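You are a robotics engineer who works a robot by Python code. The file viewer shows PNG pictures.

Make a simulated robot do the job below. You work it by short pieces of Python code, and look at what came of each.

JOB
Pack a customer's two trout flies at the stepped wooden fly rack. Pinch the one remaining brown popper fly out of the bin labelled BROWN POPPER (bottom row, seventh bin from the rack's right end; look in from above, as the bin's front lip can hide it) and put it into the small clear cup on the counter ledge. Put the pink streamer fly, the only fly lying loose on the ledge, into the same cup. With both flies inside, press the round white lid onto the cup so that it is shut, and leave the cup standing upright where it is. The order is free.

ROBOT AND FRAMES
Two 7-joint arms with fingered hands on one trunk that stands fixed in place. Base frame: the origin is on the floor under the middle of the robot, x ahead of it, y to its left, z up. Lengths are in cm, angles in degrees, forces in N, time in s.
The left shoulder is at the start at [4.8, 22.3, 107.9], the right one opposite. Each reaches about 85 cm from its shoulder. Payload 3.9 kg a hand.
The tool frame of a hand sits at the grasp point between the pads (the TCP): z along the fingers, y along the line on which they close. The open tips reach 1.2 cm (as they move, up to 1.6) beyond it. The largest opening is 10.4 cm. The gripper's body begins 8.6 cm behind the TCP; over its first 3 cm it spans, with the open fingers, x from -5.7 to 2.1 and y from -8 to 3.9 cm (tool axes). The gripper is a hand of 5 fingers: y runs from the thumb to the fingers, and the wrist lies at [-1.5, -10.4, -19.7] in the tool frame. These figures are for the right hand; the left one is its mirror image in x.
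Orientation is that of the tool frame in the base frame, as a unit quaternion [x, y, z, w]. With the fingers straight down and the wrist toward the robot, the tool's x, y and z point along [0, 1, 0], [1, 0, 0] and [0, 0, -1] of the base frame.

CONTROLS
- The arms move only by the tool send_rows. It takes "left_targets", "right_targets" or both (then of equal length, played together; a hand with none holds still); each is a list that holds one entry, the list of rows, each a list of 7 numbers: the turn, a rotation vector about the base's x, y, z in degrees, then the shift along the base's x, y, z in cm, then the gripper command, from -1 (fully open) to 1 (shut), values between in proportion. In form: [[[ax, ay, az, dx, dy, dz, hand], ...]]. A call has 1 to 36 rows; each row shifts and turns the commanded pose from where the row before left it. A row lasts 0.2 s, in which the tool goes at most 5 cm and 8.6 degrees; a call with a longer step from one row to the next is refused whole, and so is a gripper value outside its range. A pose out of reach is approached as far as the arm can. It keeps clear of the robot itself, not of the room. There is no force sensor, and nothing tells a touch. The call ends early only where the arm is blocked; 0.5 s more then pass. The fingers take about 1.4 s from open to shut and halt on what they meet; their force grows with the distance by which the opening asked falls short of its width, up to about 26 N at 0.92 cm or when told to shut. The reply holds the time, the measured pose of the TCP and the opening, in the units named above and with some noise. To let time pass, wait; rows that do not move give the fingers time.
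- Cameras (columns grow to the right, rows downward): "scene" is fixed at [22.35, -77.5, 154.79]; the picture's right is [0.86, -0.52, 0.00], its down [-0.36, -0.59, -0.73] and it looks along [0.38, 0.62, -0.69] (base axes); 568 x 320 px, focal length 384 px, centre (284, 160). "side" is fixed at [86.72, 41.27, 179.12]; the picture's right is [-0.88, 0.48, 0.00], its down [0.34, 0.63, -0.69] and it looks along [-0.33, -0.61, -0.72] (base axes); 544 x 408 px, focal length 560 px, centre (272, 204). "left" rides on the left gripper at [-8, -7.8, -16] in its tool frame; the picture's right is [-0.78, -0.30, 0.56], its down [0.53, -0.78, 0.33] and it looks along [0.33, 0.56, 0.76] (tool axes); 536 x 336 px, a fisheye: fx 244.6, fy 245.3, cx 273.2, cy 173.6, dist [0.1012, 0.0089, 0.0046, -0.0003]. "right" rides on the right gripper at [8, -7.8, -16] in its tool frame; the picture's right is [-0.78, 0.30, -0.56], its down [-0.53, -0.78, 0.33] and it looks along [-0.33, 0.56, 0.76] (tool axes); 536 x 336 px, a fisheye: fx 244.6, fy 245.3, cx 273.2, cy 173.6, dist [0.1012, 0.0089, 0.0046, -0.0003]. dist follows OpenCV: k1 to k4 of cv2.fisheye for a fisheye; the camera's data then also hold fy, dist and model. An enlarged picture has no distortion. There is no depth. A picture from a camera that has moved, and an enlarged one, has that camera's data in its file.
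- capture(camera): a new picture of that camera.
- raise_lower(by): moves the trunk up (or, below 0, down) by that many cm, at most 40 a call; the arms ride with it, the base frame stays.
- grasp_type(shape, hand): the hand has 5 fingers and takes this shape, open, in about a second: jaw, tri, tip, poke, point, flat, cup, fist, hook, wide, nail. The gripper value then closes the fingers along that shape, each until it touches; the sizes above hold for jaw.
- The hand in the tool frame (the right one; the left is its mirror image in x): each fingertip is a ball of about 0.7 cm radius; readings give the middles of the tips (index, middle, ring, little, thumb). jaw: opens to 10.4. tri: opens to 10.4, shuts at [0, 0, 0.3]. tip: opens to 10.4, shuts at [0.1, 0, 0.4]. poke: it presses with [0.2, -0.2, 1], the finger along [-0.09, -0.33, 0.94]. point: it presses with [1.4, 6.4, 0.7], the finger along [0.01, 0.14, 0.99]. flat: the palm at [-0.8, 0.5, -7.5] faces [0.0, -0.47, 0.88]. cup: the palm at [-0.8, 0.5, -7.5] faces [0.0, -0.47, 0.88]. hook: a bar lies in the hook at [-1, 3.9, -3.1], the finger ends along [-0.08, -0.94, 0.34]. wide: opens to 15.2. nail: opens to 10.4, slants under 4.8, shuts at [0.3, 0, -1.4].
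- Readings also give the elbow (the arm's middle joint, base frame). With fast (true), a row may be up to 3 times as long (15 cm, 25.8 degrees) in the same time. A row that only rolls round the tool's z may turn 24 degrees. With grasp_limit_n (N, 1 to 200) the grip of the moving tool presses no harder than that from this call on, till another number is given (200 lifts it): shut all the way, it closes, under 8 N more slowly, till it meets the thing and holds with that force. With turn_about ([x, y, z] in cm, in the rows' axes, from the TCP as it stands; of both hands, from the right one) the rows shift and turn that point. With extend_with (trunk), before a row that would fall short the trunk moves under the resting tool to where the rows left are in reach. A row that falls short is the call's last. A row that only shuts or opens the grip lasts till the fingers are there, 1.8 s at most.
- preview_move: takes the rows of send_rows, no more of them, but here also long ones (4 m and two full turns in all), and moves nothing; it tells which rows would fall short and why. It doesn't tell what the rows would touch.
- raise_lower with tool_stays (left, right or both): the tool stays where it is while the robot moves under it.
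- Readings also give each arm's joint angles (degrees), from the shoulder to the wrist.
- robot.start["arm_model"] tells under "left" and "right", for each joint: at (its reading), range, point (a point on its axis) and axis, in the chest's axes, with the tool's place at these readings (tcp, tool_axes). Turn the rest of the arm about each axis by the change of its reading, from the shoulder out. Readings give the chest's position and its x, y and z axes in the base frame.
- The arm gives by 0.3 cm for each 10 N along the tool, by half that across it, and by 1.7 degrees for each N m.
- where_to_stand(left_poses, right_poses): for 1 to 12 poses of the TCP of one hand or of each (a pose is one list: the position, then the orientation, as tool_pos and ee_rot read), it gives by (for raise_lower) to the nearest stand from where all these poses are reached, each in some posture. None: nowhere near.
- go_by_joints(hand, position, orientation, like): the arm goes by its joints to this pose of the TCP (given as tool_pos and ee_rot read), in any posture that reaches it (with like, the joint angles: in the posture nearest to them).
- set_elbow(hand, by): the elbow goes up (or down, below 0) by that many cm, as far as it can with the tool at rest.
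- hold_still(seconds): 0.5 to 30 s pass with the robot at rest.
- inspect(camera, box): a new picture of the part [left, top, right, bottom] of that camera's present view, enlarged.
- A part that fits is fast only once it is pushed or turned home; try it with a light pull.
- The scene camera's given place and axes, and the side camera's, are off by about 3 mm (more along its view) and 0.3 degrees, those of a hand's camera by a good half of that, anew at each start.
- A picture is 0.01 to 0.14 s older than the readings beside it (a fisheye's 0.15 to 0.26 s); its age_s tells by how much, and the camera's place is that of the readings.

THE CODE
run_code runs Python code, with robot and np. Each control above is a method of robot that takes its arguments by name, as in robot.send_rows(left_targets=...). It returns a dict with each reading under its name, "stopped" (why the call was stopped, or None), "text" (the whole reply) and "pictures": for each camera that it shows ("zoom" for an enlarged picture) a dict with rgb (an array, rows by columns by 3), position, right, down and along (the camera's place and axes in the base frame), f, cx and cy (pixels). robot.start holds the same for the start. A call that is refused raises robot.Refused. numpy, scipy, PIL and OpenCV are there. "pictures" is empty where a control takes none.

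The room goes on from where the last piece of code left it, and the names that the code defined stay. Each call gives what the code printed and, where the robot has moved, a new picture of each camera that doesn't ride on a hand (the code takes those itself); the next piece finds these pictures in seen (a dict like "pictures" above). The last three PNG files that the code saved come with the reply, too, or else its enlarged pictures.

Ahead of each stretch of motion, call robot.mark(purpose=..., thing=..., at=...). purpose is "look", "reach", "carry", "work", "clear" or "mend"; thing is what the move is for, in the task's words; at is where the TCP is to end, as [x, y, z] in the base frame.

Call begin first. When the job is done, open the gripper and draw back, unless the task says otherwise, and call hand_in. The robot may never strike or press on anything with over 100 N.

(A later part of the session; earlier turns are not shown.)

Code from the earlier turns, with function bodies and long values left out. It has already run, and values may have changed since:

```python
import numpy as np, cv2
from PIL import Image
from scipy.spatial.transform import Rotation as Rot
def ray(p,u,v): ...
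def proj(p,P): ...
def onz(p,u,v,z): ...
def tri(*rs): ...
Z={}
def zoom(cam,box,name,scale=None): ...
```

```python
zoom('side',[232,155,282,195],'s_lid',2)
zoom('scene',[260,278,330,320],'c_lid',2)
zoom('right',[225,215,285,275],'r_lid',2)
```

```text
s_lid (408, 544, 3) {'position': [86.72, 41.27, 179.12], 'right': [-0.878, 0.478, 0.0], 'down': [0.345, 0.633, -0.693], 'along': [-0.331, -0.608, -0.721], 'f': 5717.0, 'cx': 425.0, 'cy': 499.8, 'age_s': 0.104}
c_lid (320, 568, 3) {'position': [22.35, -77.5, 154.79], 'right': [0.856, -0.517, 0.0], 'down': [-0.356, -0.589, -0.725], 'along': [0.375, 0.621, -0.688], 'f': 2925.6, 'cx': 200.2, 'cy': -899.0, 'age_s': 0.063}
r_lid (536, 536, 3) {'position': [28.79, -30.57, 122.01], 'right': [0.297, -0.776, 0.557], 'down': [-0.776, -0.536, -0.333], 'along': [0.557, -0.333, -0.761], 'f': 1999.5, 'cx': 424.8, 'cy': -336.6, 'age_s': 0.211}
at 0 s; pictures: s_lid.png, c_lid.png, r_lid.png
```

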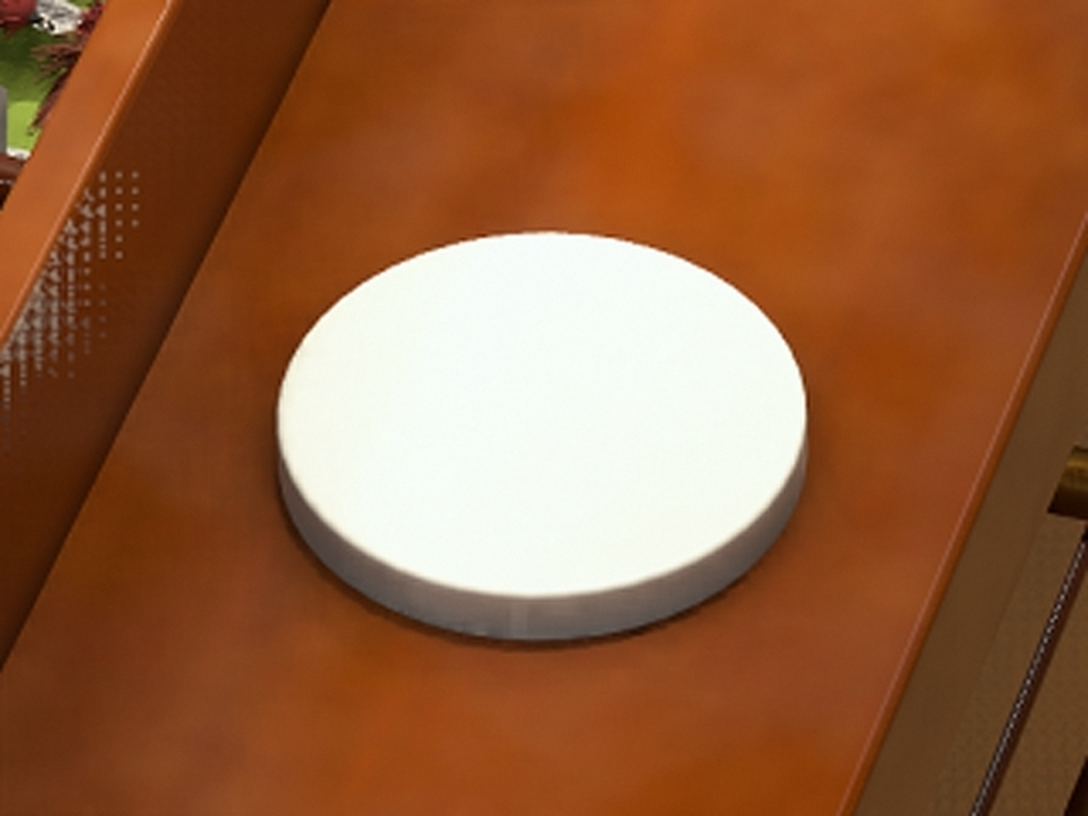

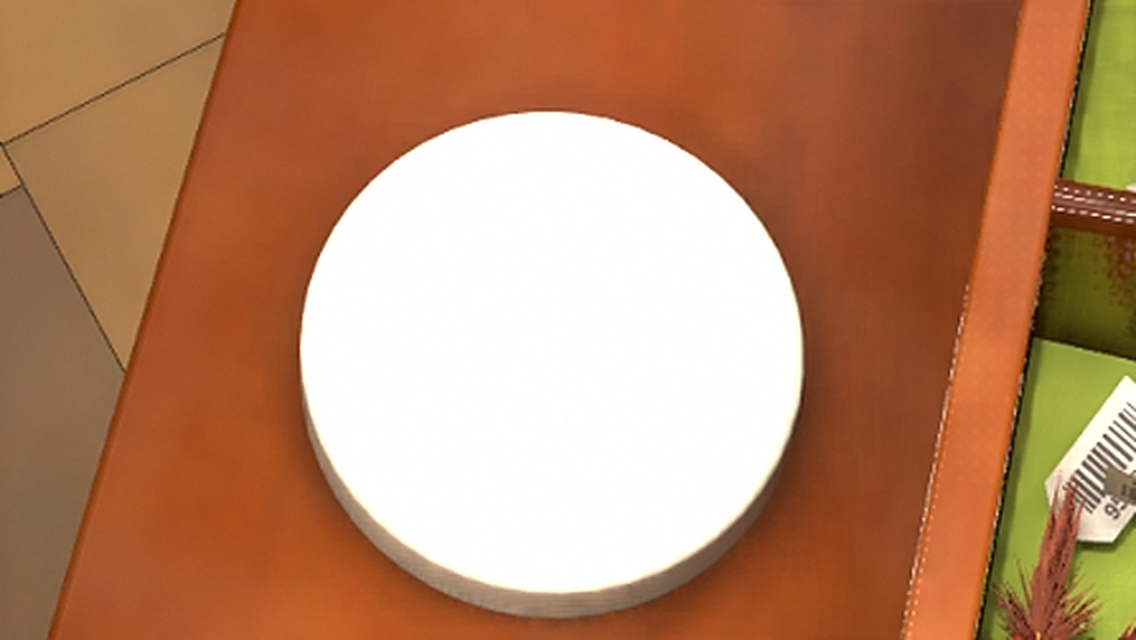

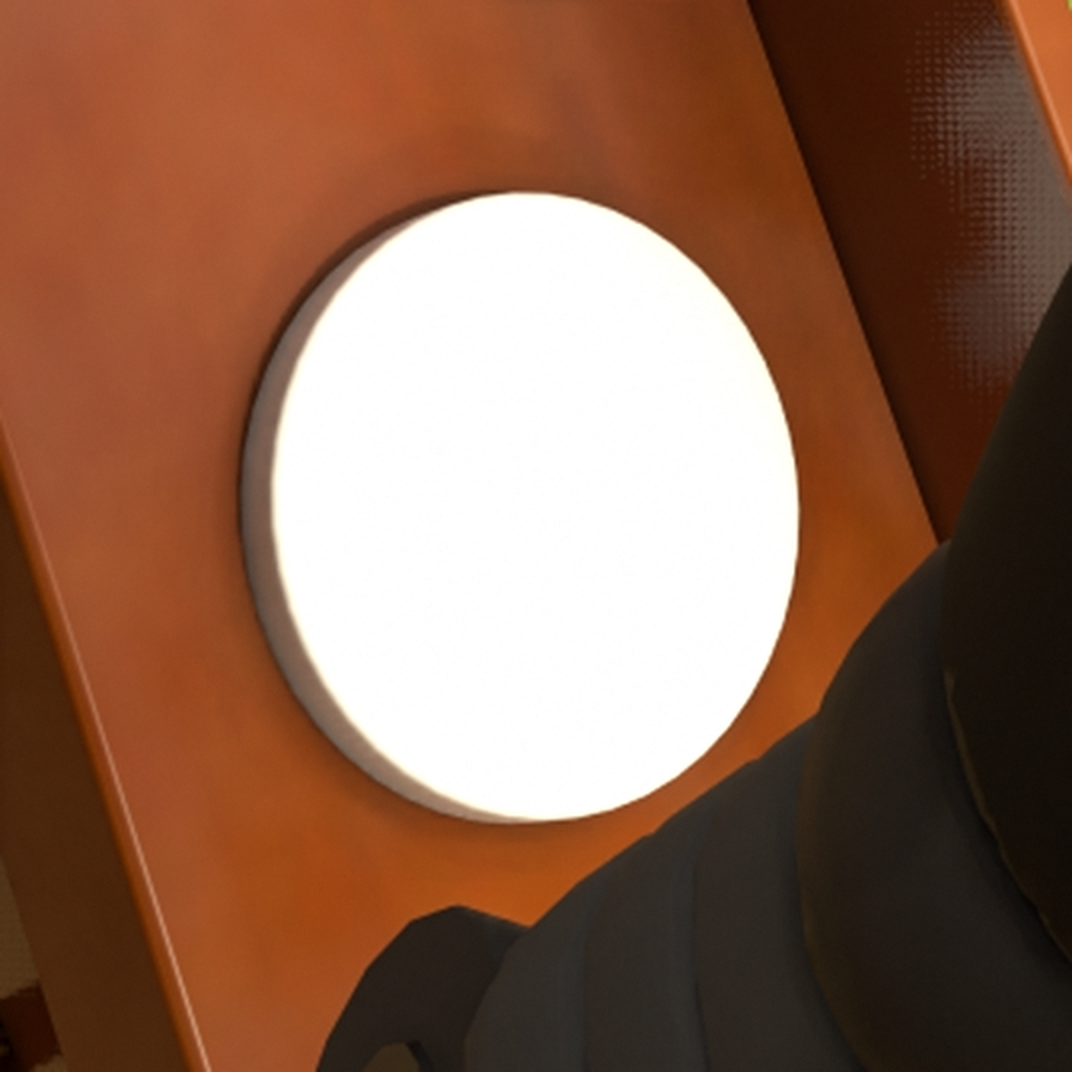

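```python
def R2(n,u,v): return ray(Z[n],u/2,v/2)
def O2(n,u,v,z): return onz(Z[n],u/2,v/2,z)
print('bead',tri(R2('c_pink',529,443),R2('s_pink',627,280),R2('r_pop',246,532),R2('l_lab',254,972)))
print('bead c,s',tri(R2('c_pink',529,443),R2('s_pink',627,280)))
print('bead r,l',tri(R2('r_pop',246,532),R2('l_lab',254,972)))
print('tail',tri(R2('c_pink',572,240),R2('s_pink',520,535),R2('r_pop',200,378),R2('l_lab',132,978)))
print('body end',tri(R2('c_pink',563,322),R2('s_pink',558,415),R2('r_pop',218,435)))
print('pink tag corner',tri(R2('c_pink',682,265),R2('s_pink',383,501),R2('r_pop',262,382),R2('l_lab',139,942)))
print('pop head',tri(R2('c_pop',575,338),R2('r_pop',662,563),R2('l_lab',394,695)))
print('pop tag c1',tri(R2('c_pop',437,442),R2('s_pop',654,499),R2('r_pop',663,678)))
print('pop tag c2',tri(R2('c_pop',497,437),R2('s_pop',583,455),R2('r_pop',697,668),R2('l_lab',525,672)))
print('bin back-left floor',tri(R2('c_pop',846,378),R2('r_pop',792,542),R2('l_lab',388,599)))
print('bin back-right floor',tri(R2('s_pop',274,303),R2('l_lab',668,543)))
print('label top left',tri(R2('c_pop',925,50),R2('r_pop',993,354),R2('l_lab',421,350)))
from scipy.optimize import least_squares
def fitcirc(obs,x0):
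    def res(x):
        o=[]
        for n,pts in obs.items():
            for u,v in pts:
                P=O2(n,u,v,x[2]); o.append(np.hypot(*(P[:2]-x[:2]))-x[3])
        return o
    r=least_squares(res,x0); return r.x,np.std(r.fun)
cuprim={'s_cupz':[(266,375),(300,265),(420,162),(545,131),(690,168),(770,243),(797,335),(740,485),(590,576),(470,583),(360,545),(290,468)],
'c_cupz':[(351,235),(420,138),(555,102),(700,140),(783,258),(725,353),(570,393),(425,353)],
'l_cupz':[(227,605),(300,435),(440,342),(545,321),(632,343),(688,402),(697,450),(655,590),(525,705),(370,742),(252,686)]}
print('cup rim',fitcirc(cuprim,[60,0,90,3]))
lidtop={'s_lid':[(279,415),(340,300),(545,232),(745,300),(807,415),(740,535),(540,596),(350,540)],
'c_lid':[(301,350),(370,185),(550,111),(730,185),(803,360),(730,525),(555,592),(375,522)],
'r_lid':[(273,490),(350,290),(525,192),(720,290),(799,515),(720,740),(540,821),(350,680)]}
print('lid top',fitcirc(lidtop,[40,-40,90,3]))
for k in cuprim:
    print(k,[ (z,fitcirc({k:cuprim[k]},[60,0,z,3])) for z in [90]])
```

```text
bead (array([ 59.5 , -31.28,  84.2 ]), [0.28, 0.18, 0.3, 0.15])
bead c,s (array([ 59.68, -31.26,  84.43]), [0.0, 0.0])
bead r,l (array([ 59.13, -31.19,  84.38]), [0.1, 0.1])
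tail (array([ 61.95, -28.79,  84.27]), [0.3, 0.11, 0.2, 0.22])
body end (array([ 61.05, -29.8 ,  84.37]), [0.21, 0.18, 0.33])
pink tag corner (array([ 63.01, -29.83,  84.2 ]), [0.27, 0.16, 0.26, 0.15])
pop head (array([ 64.4 , -38.91,  85.65]), [0.31, 0.23, 0.2])
pop tag c1 (array([ 61.12, -39.78,  86.27]), [0.13, 0.1, 0.19])
pop tag c2 (array([ 61.64, -40.43,  86.66]), [0.23, 0.2, 0.27, 0.19])
bin back-left floor (array([ 68.02, -41.51,  85.16]), [0.21, 0.2, 0.11])
bin back-right floor (array([ 63.69, -46.43,  84.85]), [0.05, 0.05])
label top left (array([ 67.88, -41.5 ,  93.14]), [0.2, 0.29, 0.19])
cup rim (array([ 69.46, -17.7 ,  86.46,   2.89]), np.float64(0.14081940520526975))
lid top (array([ 41.82, -48.69,  84.63,   3.16]), np.float64(0.16625763270684346))
s_cupz [(90, (array([ 86.72,  41.27, 179.12,   0.  ]), np.float64(3.10955689973095e-15)))]
c_cupz [(90, (array([ 22.35, -77.5 , 154.79,   0.  ]), np.float64(7.994093668278746e-16)))]
l_cupz [(90, (array([ 35.54, -14.51, 124.21,   0.05]), np.float64(0.0)))]
at 0 s; pictures: none, as the robot has not moved
```

```python
camof={'c':'scene','s':'side','r':'right','l':'left'}
pts={
'bead':[('c_pink',529,443),('s_pink',627,280),('r_pop',246,532),('l_lab',254,972)],
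'eye':[('c_pink',524,463),('s_pink',641,263),('r_pop',251,547),('l_lab',266,974)],
'ptag':[('c_pink',682,265),('s_pink',383,501),('r_pop',262,382),('l_lab',139,942)],
'phead':[('c_pop',575,338),('r_pop',662,563),('l_lab',394,695)],
'ptag1':[('c_pop',437,442),('s_pop',654,499),('r_pop',663,678)],
'ptag2':[('c_pop',497,437),('s_pop',583,455),('r_pop',697,668),('l_lab',525,672)],
'bl':[('c_pop',846,378),('r_pop',792,542),('l_lab',388,599)],
'br':[('s_pop',274,303),('l_lab',668,543)],
'labtl':[('c_pop',925,50),('r_pop',993,354),('l_lab',421,350)],
}
cams=['c','s','r','l']
def adj(p,d):
    q=dict(p); R=Rot.from_rotvec(np.radians(d[3:])).as_matrix()
    q['position']=np.array(p['position'])+d[:3]
    for k in ('right','down','along'): q[k]=R@np.array(p[k])
    return q
names=list(pts)
x0=np.concatenate([np.zeros(24)]+[tri(*[R2(*o) for o in pts[n]])[0] for n in names]+[[69.46,-17.7,86.46,2.89],[41.82,-48.69,84.63,3.16]])
def res(x):
    D={c:x[6*i:6*i+6] for i,c in enumerate(cams)}; o=[]
    for c in cams:
        s=(0.25,0.22) if c in 'cs' else (0.15,0.14)
        o+=list(D[c][:3]/s[0])+list(D[c][3:]/s[1])
    for i,n in enumerate(names):
        P=x[24+3*i:27+3*i]
        for im,u,v in pts[n]:
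            oo,d=ray(adj(Z[im],D[im[0]]),u/2,v/2); o+=list((np.eye(3)-np.outer(d,d))@(P-oo)/0.05)
    for obs,c in ((cuprim,x[-8:-4]),(lidtop,x[-4:])):
        for im,pp in obs.items():
            q=adj(Z[im],D[im[0]])
            for u,v in pp:
                P=onz(q,u/2,v/2,c[2]); o.append((np.hypot(*(P[:2]-c[:2]))-c[3])/0.05)
    return np.array(o)
r=least_squares(res,x0); x=r.x
DC={c:x[6*i:6*i+6] for i,c in enumerate(cams)}
print(DC, np.std(r.fun[24:]))
for i,n in enumerate(names): print(n,x[24+3*i:27+3*i])
print('cup',x[-8:-4],'lid',x[-4:])
def A2(n,u,v): return ray(adj(Z[n],DC[n[0]]),u/2,v/2)
def AO(n,u,v,z): return onz(adj(Z[n],DC[n[0]]),u/2,v/2,z)
def line3(obs):
    # horizontal line from image points in several cams
    def rs(x):
        n=np.array([np.sin(x[0]),-np.cos(x[0])])
        return [AO(im,u,v,x[2])[:2]@n-x[1] for im,u,v in obs]
    r=least_squares(rs,[0.84,60,85]); return np.degrees(r.x[0]),r.x[1],r.x[2],np.std(r.fun)
print('ledge/wall',line3([('s_pink',302,0),('s_pink',0,620),('r_pop',255,0),('r_pop',628,1070),('l_lab',0,883),('l_lab',1070,775),('s_lid',330,0),('s_lid',0,670),('r_lid',748,0),('r_lid',940,545),('l_cupz',0,212),('l_cupz',1070,105)]))
print('lip inner top',line3([('c_pop',428,0),('c_pop',313,638),('s_pop',955,0),('s_pop',540,812),('r_pop',415,0),('r_pop',803,1070),('l_lab',0,775),('l_lab',1070,613)]))
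print('lip outer top',line3([('c_pop',375,0),('c_pop',258,638),('s_pop',1025,0),('s_pop',612,812),('r_pop',380,0),('r_pop',765,1070),('l_lab',0,797),('l_lab',1070,641)]))
print('ledge front',line3([('c_pink',245,0),('c_pink',57,638),('s_pink',1087,490),('s_pink',955,812),('c_lid',237,0),('c_lid',50,638),('s_lid',1087,235),('s_lid',845,812),('r_lid',0,430),('r_lid',205,1070),('l_cupz',0,843),('l_cupz',1070,862)]))
```

```text
{'c': array([-0.2 , -0.11,  0.18, -0.15,  0.08,  0.14]), 's': array([-0.12, -0.12, -0.09,  0.15, -0.01, -0.02]), 'r': array([-0.03,  0.02,  0.13,  0.02, -0.04, -0.05]), 'l': array([ 0.15,  0.07, -0.16,  0.08,  0.03,  0.07])} 0.5869907042901756
bead [ 59.49 -31.18  84.  ]
eye [ 59.25 -31.39  83.94]
ptag [ 62.99 -29.72  84.03]
phead [ 64.47 -38.86  85.44]
ptag1 [ 61.05 -39.74  86.07]
ptag2 [ 61.63 -40.35  86.46]
bl [ 68.1  -41.47  84.95]
br [ 63.64 -46.    84.9 ]
labtl [ 67.93 -41.45  92.99]
cup [ 69.39 -17.59  86.22   2.89] lid [ 41.73 -48.75  84.25   3.17]
ledge/wall (np.float64(44.92152912715661), np.float64(69.11145892487151), np.float64(83.32079090883683), np.float64(0.02739929320727004))
lip inner top (np.float64(44.8178830222524), np.float64(69.8447554114182), np.float64(87.88345800799438), np.float64(0.03101802275277139))
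lip outer top (np.float64(44.979893324697926), np.float64(69.07678967071779), np.float64(87.80462253868875), np.float64(0.03161654238671096))
ledge front (np.float64(45.00111656525371), np.float64(58.75430099681911), np.float64(83.43167449462425), np.float64(0.018378042706342242))
at 0 s; pictures: none, as the robot has not moved
```

```python
U=np.array([1,1,0])/np.sqrt(2); V=np.array([1,-1,0])/np.sqrt(2); ZZ=np.array([0,0,1.])
def uv(P): P=np.array(P); return np.array([P@U,P@V,P[2]])
def xyz(u,v,z): return u*U+v*V+z*ZZ
for n,(a,b) in dict(headfront=(594,322),headmid=(575,338),neck=(543,358),hackle=(522,372),tail=(468,396),hook=(530,408)).items():
    print(n,uv(AO('c_pop',a,b,85.45)))
print('tail tri',uv(tri(A2('c_pop',470,393),A2('s_pop',588,575))[0]),tri(A2('c_pop',470,393),A2('s_pop',588,575))[1])
print('neck tri',uv(tri(A2('c_pop',543,358),A2('r_pop',657,586),A2('l_lab',415,699))[0]))
print('front tri',uv(tri(A2('c_pop',594,322),A2('r_pop',665,546),A2('l_lab',378,695))[0]))
def onu(n,a,b,u0):
    o,d=A2(n,a,b); return uv(o+d*(u0-o@U)/(d@U))
print('left divider top',[onu('c_pop',a,b,19.05) for a,b in [(400,157),(500,168),(600,168),(700,152),(800,112),(905,60)]])
print('right divider top',[onu('c_pop',a,b,12.25) for a,b in [(340,500),(450,513),(550,512),(650,497),(750,465),(875,418)]])
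print('left floor edge',[uv(AO('c_pop',a,b,84.92)) for a,b in [(382,288),(600,331),(846,378)]])
print('pink',uv([59.49,-31.18,84]),uv(tri(A2('c_pink',563,322),A2('s_pink',558,415),A2('r_pop',218,435))[0]),uv(tri(A2('c_pink',572,240),A2('s_pink',520,535),A2('r_pop',200,378),A2('l_lab',132,978))[0]))
zoom('right',[245,112,280,147],'r_pop2',2)
zoom('left',[432,35,472,65],'l_pop2',2)
zoom('scene',[338,205,366,225],'c_pop2',2)
```

```text
headfront [18.53 73.36 85.45]
headmid [18.13 73.1  85.45]
neck [17.6  72.65 85.45]
hackle [17.23 72.36 85.45]
tail [16.54 71.58 85.45]
hook [16.54 72.57 85.45]
tail tri [16.33 71.61 85.81] [0.01, 0.01]
neck tri [17.52 72.63 85.54]
front tri [18.54 73.32 85.37]
left divider top [array([19.05, 69.89, 87.95]), array([19.05, 71.47, 88.13]), array([19.05, 72.99, 88.57]), array([19.05, 74.45, 89.38]), array([19.05, 75.79, 90.71]), array([19.05, 77.13, 92.29])]
right divider top [array([12.25, 69.91, 87.77]), array([12.25, 71.55, 87.98]), array([12.25, 73.  , 88.47]), array([12.25, 74.37, 89.29]), array([12.25, 75.66, 90.48]), array([12.25, 77.2 , 92.07])]
left floor edge [array([18.84, 69.95, 84.92]), array([18.81, 73.5 , 84.92]), array([18.8 , 77.45, 84.92])]
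pink [20.02 64.11 84.  ] [22.09 64.14 84.17] [23.51 64.07 84.09]
r_pop2 (536, 536, 3) {'position': [28.79, -30.57, 122.01], 'right': [0.297, -0.776, 0.557], 'down': [-0.776, -0.536, -0.333], 'along': [0.557, -0.333, -0.761], 'f': 1999.5, 'cx': 356.8, 'cy': 632.0, 'age_s': 0.211}
l_pop2 (536, 536, 3) {'position': [35.55, -14.56, 124.21], 'right': [-0.297, -0.775, -0.558], 'down': [-0.777, 0.536, -0.33], 'along': [0.555, 0.336, -0.761], 'f': 1835.6, 'cx': -1390.3, 'cy': 1411.4, 'age_s': 0.159}
c_pop2 (320, 568, 3) {'position': [22.35, -77.5, 154.79], 'right': [0.856, -0.517, 0.0], 'down': [-0.356, -0.589, -0.725], 'along': [0.375, 0.621, -0.688], 'f': 6143.8, 'cx': -804.0, 'cy': -720.0, 'age_s': 0.063}
at 0 s; pictures: r_pop2.png, l_pop2.png, c_pop2.png
```

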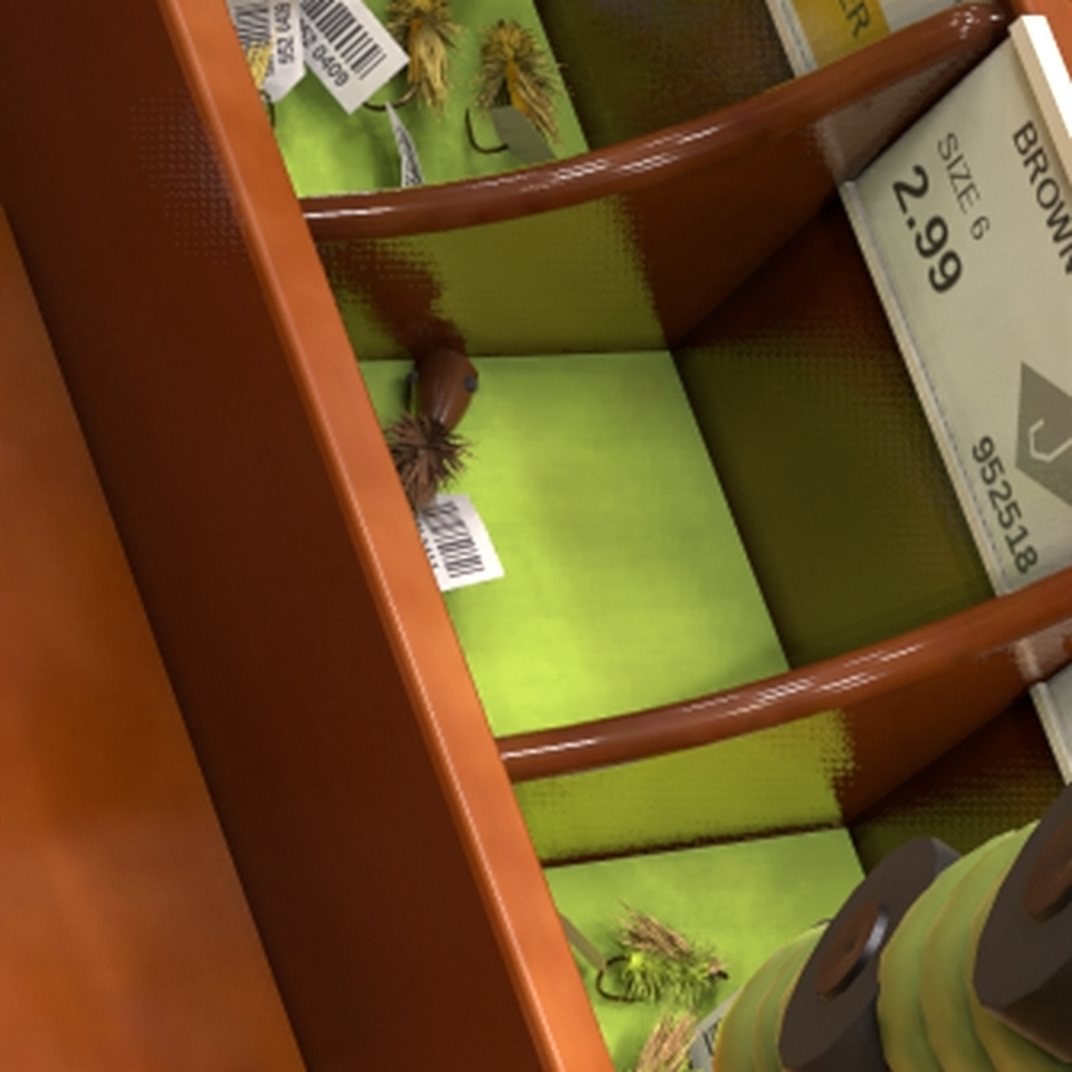

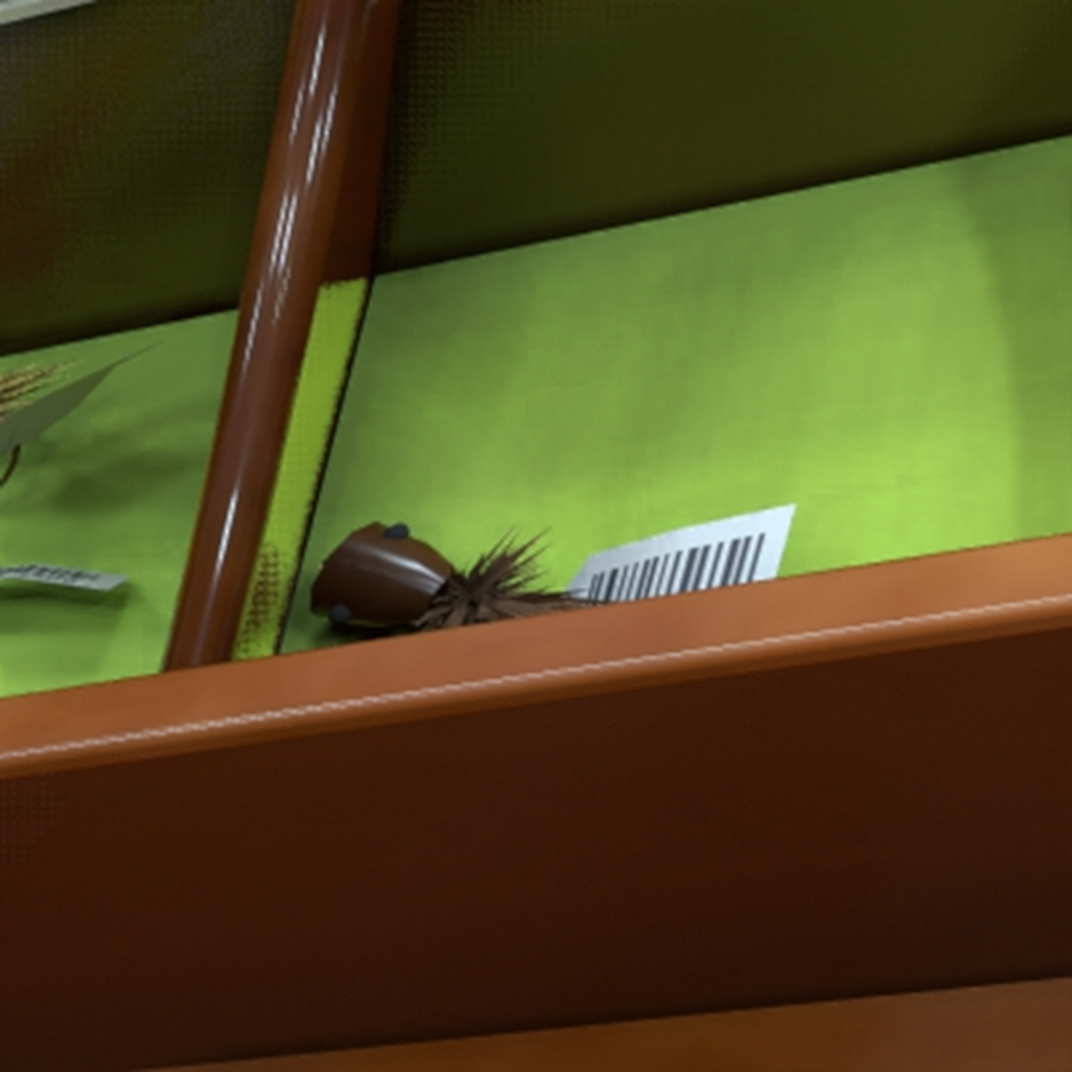

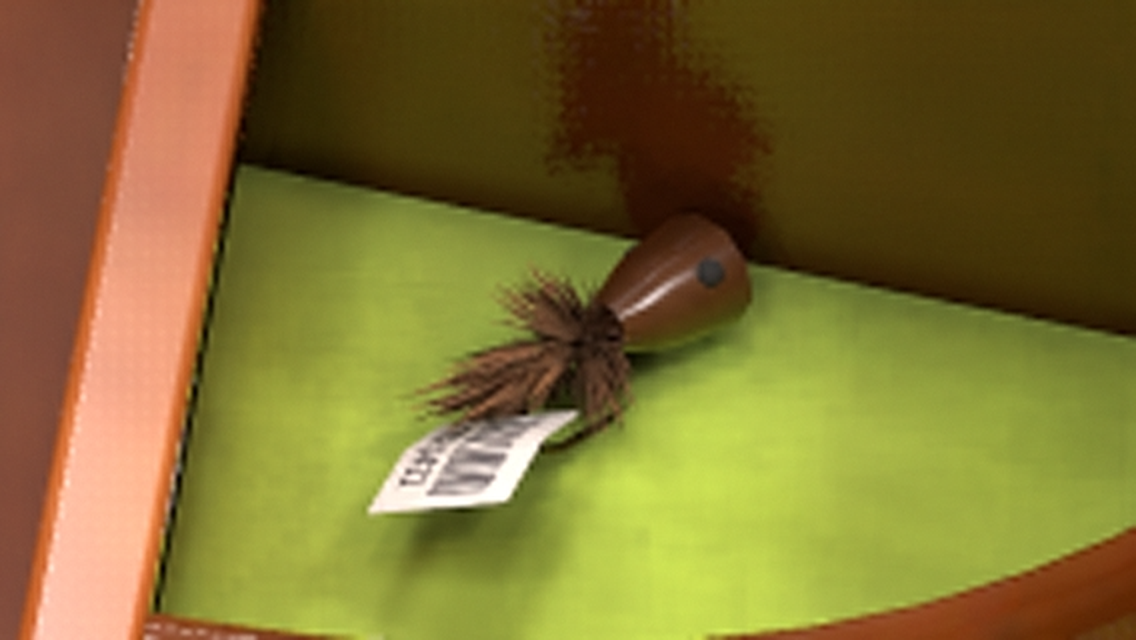

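```python
from scipy.spatial.transform import Slerp
R0=Rot.from_matrix(np.array([[0,1,0],[1,0,0],[0,0,-1.]]).T)
def ori(yaw=0,pitch=0,roll=0):
    # yaw 0: tool y along V (into the rack). pitch>0: about tool x, roll: about tool y
    return Rot.from_euler('z',-45+yaw,degrees=True)*R0*Rot.from_euler('y',roll,degrees=True)*Rot.from_euler('x',pitch,degrees=True)
def G(gap): return float(np.clip(1-2*gap/10.4,-1,1))
cmd={'p':np.array(robot.start['right_tool_pos'],float),'R':R0,'g':-1.0}
last={}
def show(r):
    global last
    last=r
    p=np.array(r['right_tool_pos']); R=Rot.from_quat(r['right_ee_rot'])
    print('t',r['time_s'],'stopped',r['stopped'],'uvz',uv(p),'err',uv(p-cmd['p']),'rot err',np.degrees((R*cmd['R'].inv()).as_rotvec()),'gap',r['right_finger_gap'])
    print(' tips',r['right_fingertips'],'\n joints',r['right_joint angles'],'elbow',r['right_elbow'],'chest',r['chest position'])
def plan(wps,vmax=3.5,wmax=6.5,nmin=2,smooth=1.0,gfrac=1.0):
    # wps: list of (pos,Rot,grip); rounded corners, eased speed
    P=[cmd['p']]+[np.array(w[0],float) for w in wps]; Rs=[cmd['R']]+[w[1] for w in wps]; Gs=[cmd['g']]+[w[2] for w in wps]
    L=[max(np.linalg.norm(P[i+1]-P[i])/vmax,np.degrees((Rs[i+1]*Rs[i].inv()).magnitude())/wmax,1e-3) for i in range(len(wps))]
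    s=np.concatenate([[0],np.cumsum(L)]); T=s[-1]
    n=max(nmin,int(np.ceil(T*1.25)))
    t=np.linspace(0,1,400); a=0.2
    vel=np.minimum(1,np.minimum(t/a,(1-t)/a)+0.05); cs=np.concatenate([[0],np.cumsum((vel[1:]+vel[:-1])/2)]); cs/=cs[-1]
    ss=np.interp(np.arange(1,n+1)/n,t,cs)*T
    sl=Slerp(s,Rot.concatenate(Rs)); P=np.array(P); out=[]
    for q in ss:
        w=min(smooth,q,T-q); qq=np.clip(q+np.linspace(-w,w,11),0,T)
        p=np.array([np.interp(qq,s,P[:,k]).mean() for k in range(3)])
        out.append((p,sl(min(q,T)),float(np.interp(q,s,Gs))))
    return out
def rows_of(poses):
    rows=[];p,R=cmd['p'],cmd['R']
    for q,Q,g in poses:
        rows.append([float(a) for a in list(np.degrees((Q*R.inv()).as_rotvec()))+list(q-p)+[g]]);p,R=q,Q
    return rows
def prev(poses):
    r=robot.preview_move(right_targets=[rows_of(poses)]); print(r['text']); return r
def run(poses,**kw):
    r=robot.send_rows(right_targets=[rows_of(poses)],**kw)
    cmd['p'],cmd['R'],cmd['g']=poses[-1]
    show(r)
    if r['stopped']: print(r['text'])
    return r
PINK=xyz(21.2,64.12,84.05)
robot.mark(purpose='reach',thing='pink streamer fly',at=[float(a) for a in PINK+[0,0,0.4]])
r=robot.grasp_type(shape='tip',hand='right'); show(r); print(r['text'])
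ps=plan([(xyz(21.2,63.8,93),ori(),G(3))])
prev(ps)
prev(plan([(xyz(21.2,63.8,93),ori(),G(3)),(xyz(21.2,64.1,84.4),ori(),G(3)),(xyz(21.2,63.8,93),ori(),G(3)),(xyz(36.6,61.5,90),ori(),G(3)),(xyz(36.6,61.5,86),ori(),G(3))],vmax=5,wmax=8))
```

```text
t 0.9 stopped None uvz [ -1.51  53.17 106.15] err [-0.04 -0.01  0.04] rot err [0.08 0.08 0.  ] gap 10.31
 tips [[0.06, 5.77, 0.29], [-0.93, -0.39, -4.18], [-2.51, -0.83, -5.05], [-3.52, -0.93, -5.46], [-0.02, -5.93, 0.2]] 
 joints [-5.1, 89.4, 53.4, 124.3, 91.8, -93.4, 33.8] elbow [6.34, -55.09, 108.77] chest [0.93, -0.26, 108.36]
time_s: 0.9
left_tool_pos: [43.11, -6.59, 108.26]
left_ee_rot: [0.707, 0.707, 0.0, -0.001]
left_finger_gap: 10.37
left_shape: jaw
left_fingertips: [[-0.61, 5.8, 0.3], [1.11, 5.91, 0.38], [2.81, 6.0, 0.01], [4.27, 5.67, -1.86], [-0.02, -5.89, 0.26]]
left_joint angles: [116.6, 6.0, -71.8, 99.1, 74.3, -108.2, 87.8]
left_elbow: [35.43, 23.9, 119.42]
right_tool_pos: [36.53, -38.67, 106.15]
right_ee_rot: [0.707, 0.707, 0.0, -0.001]
right_finger_gap: 10.31
right_shape: tip
right_fingertips: [[0.06, 5.77, 0.29], [-0.93, -0.39, -4.18], [-2.51, -0.83, -5.05], [-3.52, -0.93, -5.46], [-0.02, -5.93, 0.2]]
right_joint angles: [-5.1, 89.4, 53.4, 124.3, 91.8, -93.4, 33.8]
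right_elbow: [6.34, -55.09, 108.77]
trunk travel left (down, up): [-20.0, 19.1]
chest position: [0.93, -0.26, 108.36]
chest axes: [[0.9912, 0.0002, -0.132], [0.0, 1.0, 0.0022], [0.132, -0.0022, 0.9912]]
every row is in reach
right fingertips at the last pose, as now bent (base frame): [[64.1, -34.1, 92.9], [59.1, -30.4, 97.4], [57.7, -31.2, 98.2], [56.8, -31.9, 98.8], [55.8, -25.8, 93.0]]
right hand would fall short: row 13, 14, 15, 16 (row 13: joint 1, 2 at its end (1 is at the shoulder); short by 2.4 cm and 0.0 degrees; another posture of the arm reaches the last pose; with extend_with the robot looks for a place from which the rows are in reach)
right fingertips at the last pose, as now bent (base frame): [[73.4, -21.6, 85.9], [68.4, -17.8, 90.4], [67.0, -18.7, 91.2], [66.1, -19.4, 91.8], [65.1, -13.3, 86.0]]
at 1 s; pictures: scene, side
```

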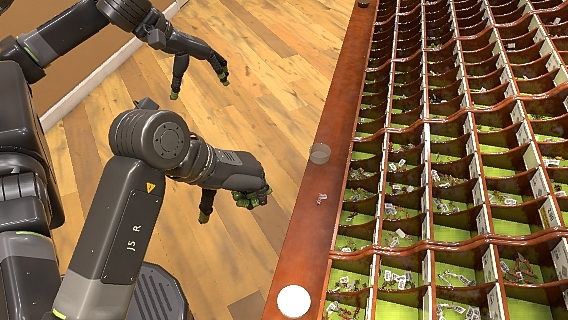

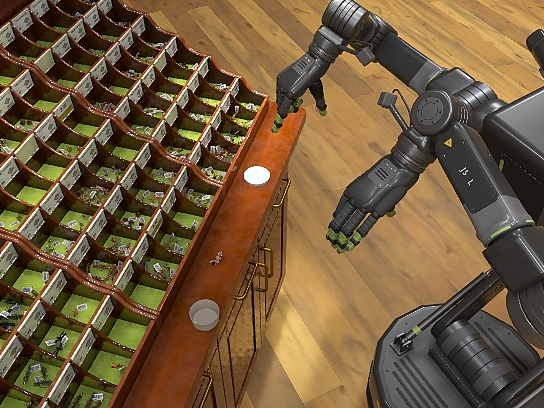

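```python
def short(poses):
    r=robot.preview_move(right_targets=[rows_of(poses)]); return r['text'].split('\n')[0]
for yaw in [0,15,30,45,60,90]:
    print(yaw,short(plan([(xyz(21.2,63.8,93),ori(),G(3)),(xyz(21.2,64.1,84.4),ori(),G(3)),(xyz(21.2,63.8,93),ori(),G(3)),(xyz(36.6,61.5,90),ori(yaw),G(3)),(xyz(36.6,61.5,85.5),ori(yaw),G(3))],vmax=5,wmax=8)))
for yaw in [-30,-15,0,15,30,45]:
    print('bin',yaw,short(plan([(xyz(21.2,63.8,93),ori(),G(3)),(xyz(21.2,64.1,84.4),ori(),G(3)),(xyz(21.2,63.8,93),ori(),G(3)),(xyz(17.5,72.6,95),ori(yaw),G(3)),(xyz(17.5,72.6,86),ori(yaw),G(3))],vmax=5,wmax=8)))
def pose(p,R): return [float(a) for a in list(p)+list(R.as_quat())]
print(robot.where_to_stand(right_poses=[pose(xyz(36.6,61.5,86),ori()),pose(xyz(17.5,72.6,86),ori()),pose(xyz(-5,64,84.5),ori())])['text'])
zoom('scene',[180,130,300,235],'c_hand',2)
zoom('side',[255,40,345,140],'s_hand',2)
r=robot.capture(camera='right'); Image.fromarray(r['pictures']['right']['rgb']).resize((1072,672),Image.LANCZOS).save('r.png')
```

```text
0 right hand would fall short: row 13, 14, 15, 16 (row 13: joint 1, 2 at its end (1 is at the shoulder); short by 2.9 cm and 0.0 degrees; another posture of the arm reaches the last pose; with extend_with the robot looks for a place from which the rows are in reach)
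15 right hand would fall short: row 13, 14, 15, 16 (row 13: joint 1, 2 at its end (1 is at the shoulder); short by 1.7 cm and 1.0 degrees; another posture of the arm reaches the last pose; with extend_with the robot looks for a place from which the rows are in reach)
30 right hand would fall short: row 14, 15, 16, 17 (row 14: joint 1, 2 at its end (1 is at the shoulder); short by 1.4 cm and 2.0 degrees; another posture of the arm reaches the last pose; with extend_with the robot looks for a place from which the rows are in reach)
45 right hand would fall short: row 16, 17, 18, 19 (row 16: joint 1, 2 at its end (1 is at the shoulder); short by 1.1 cm and 2.0 degrees; another posture of the arm reaches the last pose; with extend_with the robot looks for a place from which the rows are in reach)
60 right hand would fall short: row 18, 19, 20, 22 (row 18: joint 1, 2 at its end (1 is at the shoulder); short by 0.8 cm and 2.0 degrees; another posture of the arm reaches the last pose; with extend_with the robot looks for a place from which the rows are in reach)
90 right hand would fall short: row 22, 23, 24, 25, 26 (row 22: joint 1, 2 at its end (1 is at the shoulder); short by 0.4 cm and 1.0 degrees; another posture of the arm reaches the last pose; with extend_with the robot looks for a place from which the rows are in reach)
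bin -30 every row is in reach
bin -15 every row is in reach
bin 0 every row is in reach
bin 15 every row is in reach
bin 30 every row is in reach
bin 45 every row is in reach
by: -20.0
c_hand (320, 568, 3) {'position': [22.35, -77.5, 154.79], 'right': [0.856, -0.517, 0.0], 'down': [-0.356, -0.589, -0.725], 'along': [0.375, 0.621, -0.688], 'f': 1170.2, 'cx': 418.1, 'cy': 91.4, 'age_s': 0.1}
s_hand (408, 544, 3) {'position': [86.72, 41.27, 179.12], 'right': [-0.878, 0.478, 0.0], 'down': [0.345, 0.633, -0.693], 'along': [-0.331, -0.608, -0.721], 'f': 2286.8, 'cx': 157.8, 'cy': 669.1, 'age_s': 0.074}
at 1 s; pictures: scene, side, c_hand.png, s_hand.png, r.png
```

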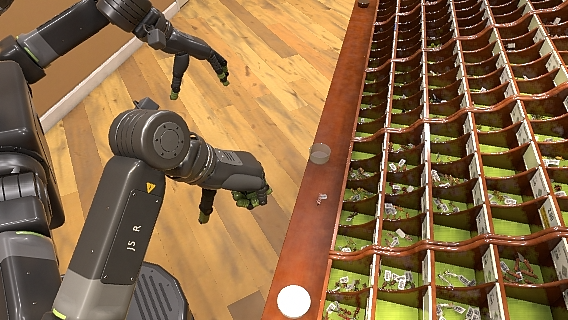

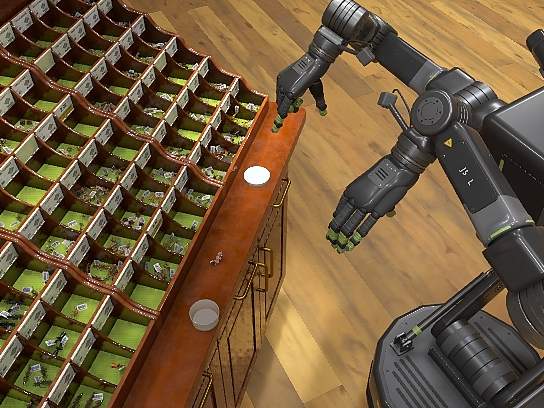

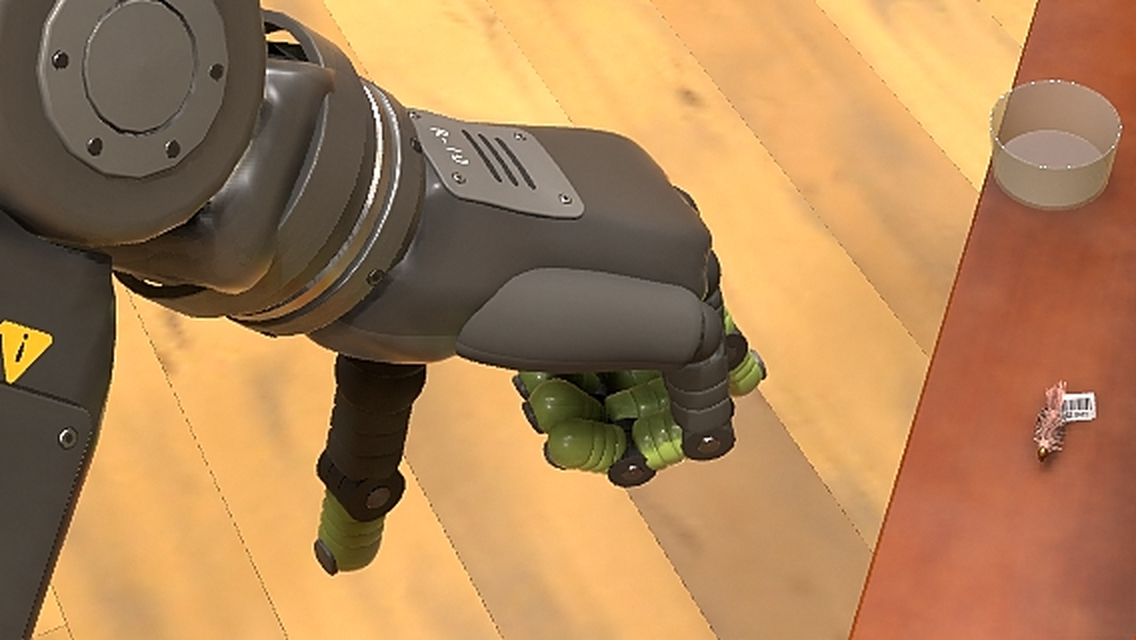

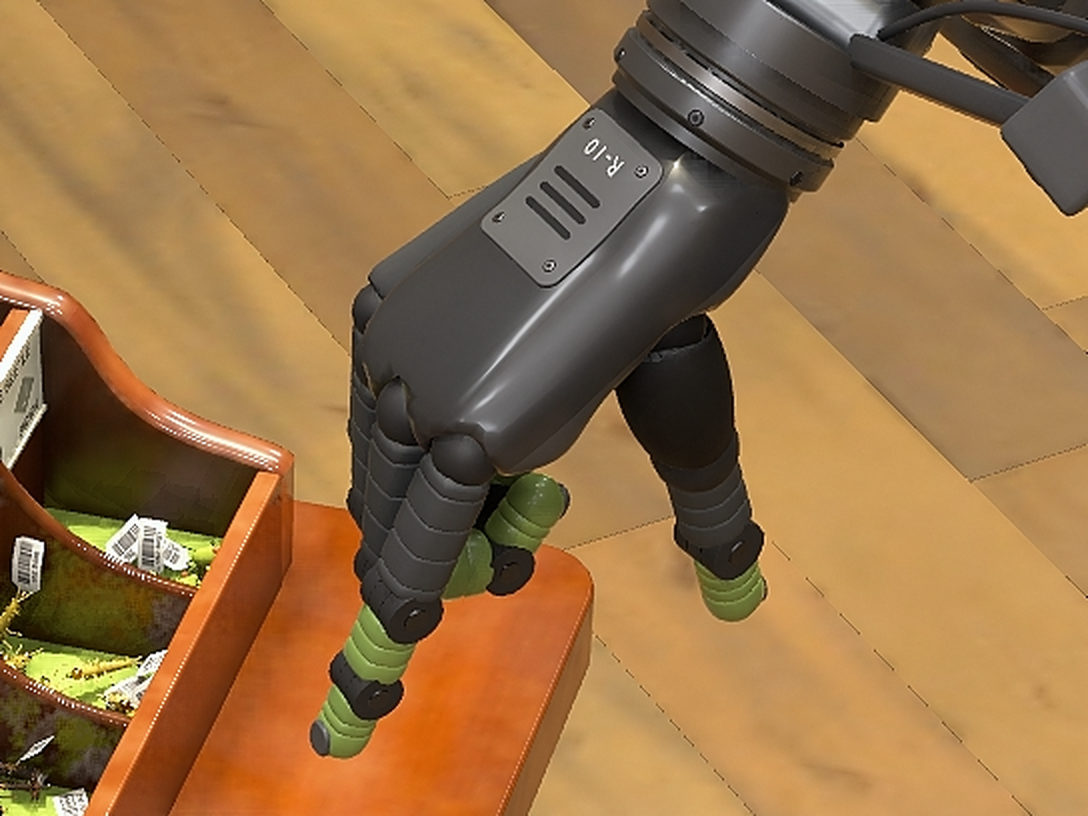

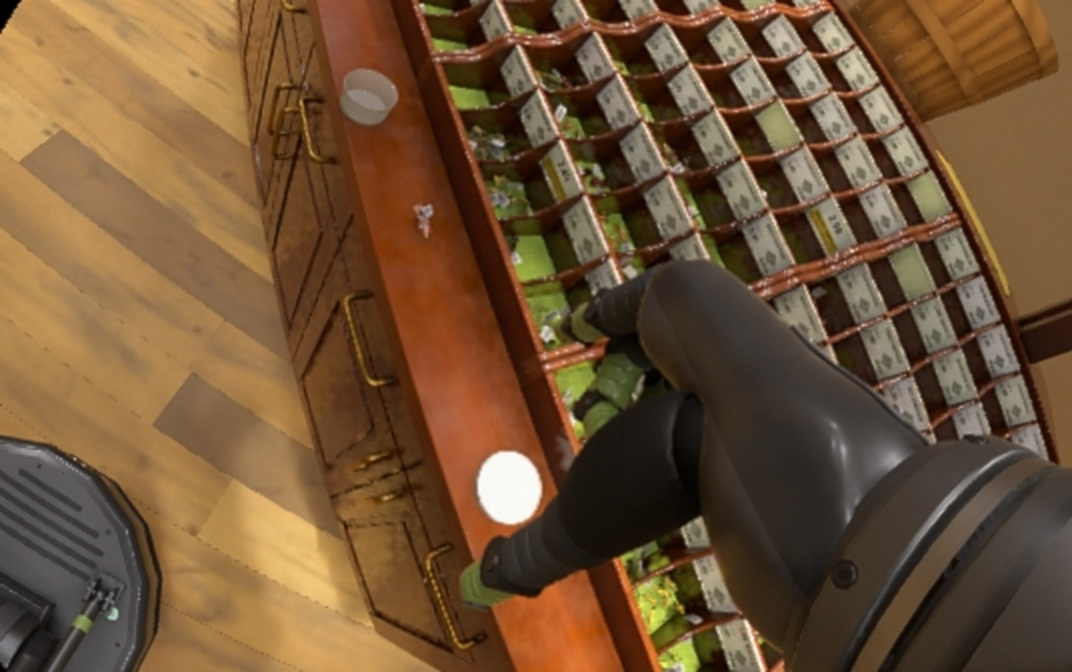

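```python
AM=robot.start['arm_model']
CH=np.array(last['chest position']); CA=np.array(last['chest axes']).T
def fk(q,side='right',full=False):
    m=AM[side]; R=np.eye(3); t=np.zeros(3); pts=[]
    for i in range(7):
        a=np.array(m['axis'][i]); a=a/np.linalg.norm(a); p=np.array(m['point'][i])
        pts.append(CH+CA@(R@p+t))
        Ri=Rot.from_rotvec(a*np.radians(q[i]-m['at'][i])).as_matrix()
        t=R@(p-Ri@p)+t; R=R@Ri
    P=CH+CA@(R@np.array(m['tcp'])+t); Rm=Rot.from_matrix(CA@R@np.array(m['tool_axes']).T)
    return (P,Rm,pts) if full else (P,Rm)
print(fk(last['right_joint angles'])[0],last['right_tool_pos'])
RG=np.array(AM['right']['range'])
def ik(p,R,q0,w=0.002):
    def rs(q):
        P,Rm=fk(q); return np.concatenate([P-p,np.degrees((Rm*R.inv()).as_rotvec())*0.3,w*(q-q0)])
    r=least_squares(rs,np.clip(q0,RG[:,0]+1,RG[:,1]-1),bounds=(RG[:,0],RG[:,1]))
    return r.x,np.linalg.norm(r.fun[:6])
q0=np.array([110,10,60,70,-70,-90,-80.])
rng=np.random.default_rng(0)
for name,p,R in [('pink',xyz(21.2,64.1,84.4),ori()),('cup0',xyz(36.6,61.5,86),ori()),('cup45',xyz(36.6,61.5,86),ori(45)),('bin',xyz(17.5,72.6,86),ori()),('lid',xyz(-5,64,84.4),ori()),('lid45',xyz(-5,64,84.4),ori(45))]:
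    print(name)
    out=[]
    for k in range(10):
        q,e=ik(p,R,rng.uniform(RG[:,0],RG[:,1])*0.8,w=0.0005)
        if e<0.1: out.append((min((q-RG[:,0]).min(),(RG[:,1]-q).min()),q,fk(q,full=True)[2][3]))
    out.sort(key=lambda a:-a[0])
    for o in out[:5]: print('  ',round(o[0]),np.round(o[1]),np.round(o[2]))
```

```text
[ 36.47 -38.47 106.33] [36.53, -38.67, 106.15]
pink
   34 [ 104.   44. -106.   90. -123.   81.  -83.] [ 30. -44. 110.]
   34 [ 103.   44. -105.   90. -123.   81.  -83.] [ 30. -44. 110.]
   19 [  78.   43.  -67.   90. -142.   96.  -96.] [ 29. -43. 100.]
   16 [ 51.  -7.  10.  90. -34. -98.  23.] [ 29. -19.  85.]
   0 [-55. 147.  39.  90.  74. -62. 107.] [ 31. -39. 119.]
cup0
   33 [ 101.   16. -102.   57.   61.  -82.   91.] [ 37. -29. 109.]
   19 [ 80.  12. -57.  57.  23. -96.  75.] [ 36. -27.  99.]
   17 [ 73.   5. -36.  57.   2. -98.  64.] [ 35. -24.  96.]
   13 [ 67. -10.  -6.  57. -30. -94.  48.] [ 34. -17.  93.]
   8 [  68.   -7.  -11.   57.  156.   96. -130.] [ 34. -18.  94.]
cup45
   37 [ 74.  22. -47.  69.  36. -78.  31.] [ 34. -33.  97.]
   22 [ 62.  -1.  -5.  69.   0. -87.   5.] [ 33. -22.  91.]
   9 [ 64. -14.  16.  69. -18. -84.  -9.] [ 32. -15.  92.]
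   0 [122. -23. 147.  68.  74.  29. 138.] [ 33. -11. 119.]
   0 [122. -23. 147.  68.  74.  29. 138.] [ 33. -11. 119.]
bin
   35 [ 92.  49. -86.  78.  51. -80.  77.] [ 28. -46. 106.]
   29 [ 82.  47. -68.  78.  42. -86.  72.] [ 28. -45. 102.]
   24 [ 72.  43. -51.  78.  32. -91.  65.] [ 28. -43.  98.]
   21 [ 58.   5.  12.  78. -24. -94.  22.] [ 31. -26.  89.]
   20 [ 58.   7.  10.  78. -22. -95.  24.] [ 31. -27.  89.]
lid
   24 [ 106.   91. -106.  120.   49.  -75.   81.] [  6. -55. 108.]
   24 [  0. 105. -10. 120.  54. -62.  91.] [  8. -54. 116.]
   24 [ 84.  91. -84. 120.  50. -75.  81.] [  6. -55. 108.]
   24 [  92.   91.  -92.  120. -130.   75.  -99.] [  6. -55. 108.]
   24 [ 81.  91. -81. 120.  50. -75.  81.] [  6. -55. 108.]
lid45
   32 [ 92.  99. -92. 112.  77. -47.  18.] [  2. -55. 108.]
   32 [ 72.  99. -75. 112.  79. -43.  19.] [  2. -55. 110.]
   32 [ -3.  59.  30. 112.  63. -79.   5.] [  4. -51.  92.]
   23 [  9.  47.  31. 112.  54. -92.  -4.] [  7. -47.  86.]
   17 [ 99.  -6.  98. 112. 127.  93.  72.] [ 38. -21. 108.]
at 1 s; pictures: none, as the robot has not moved
```

```python
qn=np.array(last['right_joint angles'])
PRE=xyz(21.2,63.8,94)
ql,e=ik(PRE,ori(),np.array([98,45,-90,90,55,-82,90.])); print(ql,e)
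for s in np.linspace(0,1,11):
    P,Rm,pp=fk(qn+(ql-qn)*s,full=True); print(round(s,1),uv(P),'z axis',Rm.apply([0,0,1]),'elbow',pp[3],'wrist',pp[5],'cam',P+Rm.apply([8,-7.8,-16]))
```

```text
[104.67  44.84 -90.08  90.46  57.99 -94.42  87.71] 0.0001876918810364814
0.0 [ -1.41  52.99 106.33] z axis [-0. -0. -1.] elbow [  6.24 -55.1  108.87] wrist [ 26.06 -39.94 126.07] cam [ 28.68 -30.45 122.33]
0.1 [ -1.74  55.25 103.94] z axis [-0.02  0.13 -0.99] elbow [  6.31 -55.07 106.22] wrist [ 27.77 -42.81 123.75] cam [ 31.74 -33.4  121.14]
0.2 [ -0.95  57.   101.16] z axis [-0.04  0.25 -0.97] elbow [  7.34 -54.78 103.67] wrist [ 30.03 -44.66 121.02] cam [ 35.05 -35.55 119.33]
0.3 [ 1.02 58.21 98.3 ] z axis [-0.06  0.35 -0.93] elbow [  9.28 -54.21 101.49] wrist [ 32.89 -45.21 118.22] cam [ 38.67 -36.47 117.14]
0.4 [ 3.99 58.87 95.69] z axis [-0.09  0.42 -0.9 ] elbow [ 11.96 -53.37  99.98] wrist [ 36.21 -44.34 115.73] cam [ 42.51 -35.93 114.9 ]
0.5 [ 7.64 59.09 93.54] z axis [-0.11  0.45 -0.89] elbow [ 15.17 -52.27  99.32] wrist [ 39.75 -42.11 113.85] cam [ 46.39 -33.98 112.89]
0.6 [11.49 59.07 91.99] z axis [-0.14  0.44 -0.89] elbow [ 18.64 -50.94  99.67] wrist [ 43.15 -38.77 112.69] cam [ 50.03 -30.91 111.31]
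0.7 [15.1  59.13 91.09] z axis [-0.14  0.39 -0.91] elbow [ 22.06 -49.41 101.08] wrist [ 46.13 -34.74 112.22] cam [ 53.23 -27.23 110.19]
0.8 [18.09 59.71 90.94] z axis [-0.13  0.3  -0.95] elbow [ 25.15 -47.71 103.52] wrist [ 48.52 -30.54 112.32] cam [ 55.93 -23.59 109.54]
0.9 [20.19 61.19 91.78] z axis [-0.08  0.17 -0.98] elbow [ 27.63 -45.9  106.87] wrist [ 50.32 -26.73 112.83] cam [ 58.21 -20.65 109.41]
1.0 [21.2 63.8 94. ] z axis [ 0.  0. -1.] elbow [ 29.26 -44.01 110.97] wrist [ 51.67 -23.8  113.73] cam [ 60.25 -18.95 110.  ]
at 1 s; pictures: none, as the robot has not moved
```

```python
PRE=xyz(21.2,63.8,94.5)
ql,e=ik(PRE,ori(),np.array([98,45,-85,90,55,-88,85.])); print(ql)
r=robot.go_by_joints(hand='right',position=[float(a) for a in PRE],orientation=[float(a) for a in ori().as_quat()],like=[float(a) for a in ql])
cmd['p'],cmd['R']=PRE,ori(); show(r)
def cap(cam,name=None,scale=2):
    r=robot.capture(camera=cam); p=r['pictures'][cam]; name=name or cam; Z[name]=p
    im=Image.fromarray(p['rgb']); im.resize((im.width*scale,im.height*scale),Image.LANCZOS).save(name+'.png'); return p
cap('right');cap('left')
```

```text
[102.02  44.66 -85.31  90.28  55.95 -96.83  86.05]
t 6.2 stopped None uvz [21.38 63.82 94.58] err [0.18 0.02 0.08] rot err [ 0.26 -0.02  0.03] gap 10.42
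 tips [[-0.07, 5.8, 0.22], [-0.95, -0.42, -4.73], [-2.54, -0.71, -5.48], [-3.59, -0.71, -6.16], [0.05, -6.03, 0.16]] 
 joints [101.8, 44.8, -85.1, 90.7, 55.9, -96.9, 86.3] elbow [29.25, -44.2, 110.22] chest [0.9, -0.11, 108.6]
at 6 s; pictures: scene, side, right.png, left.png
```

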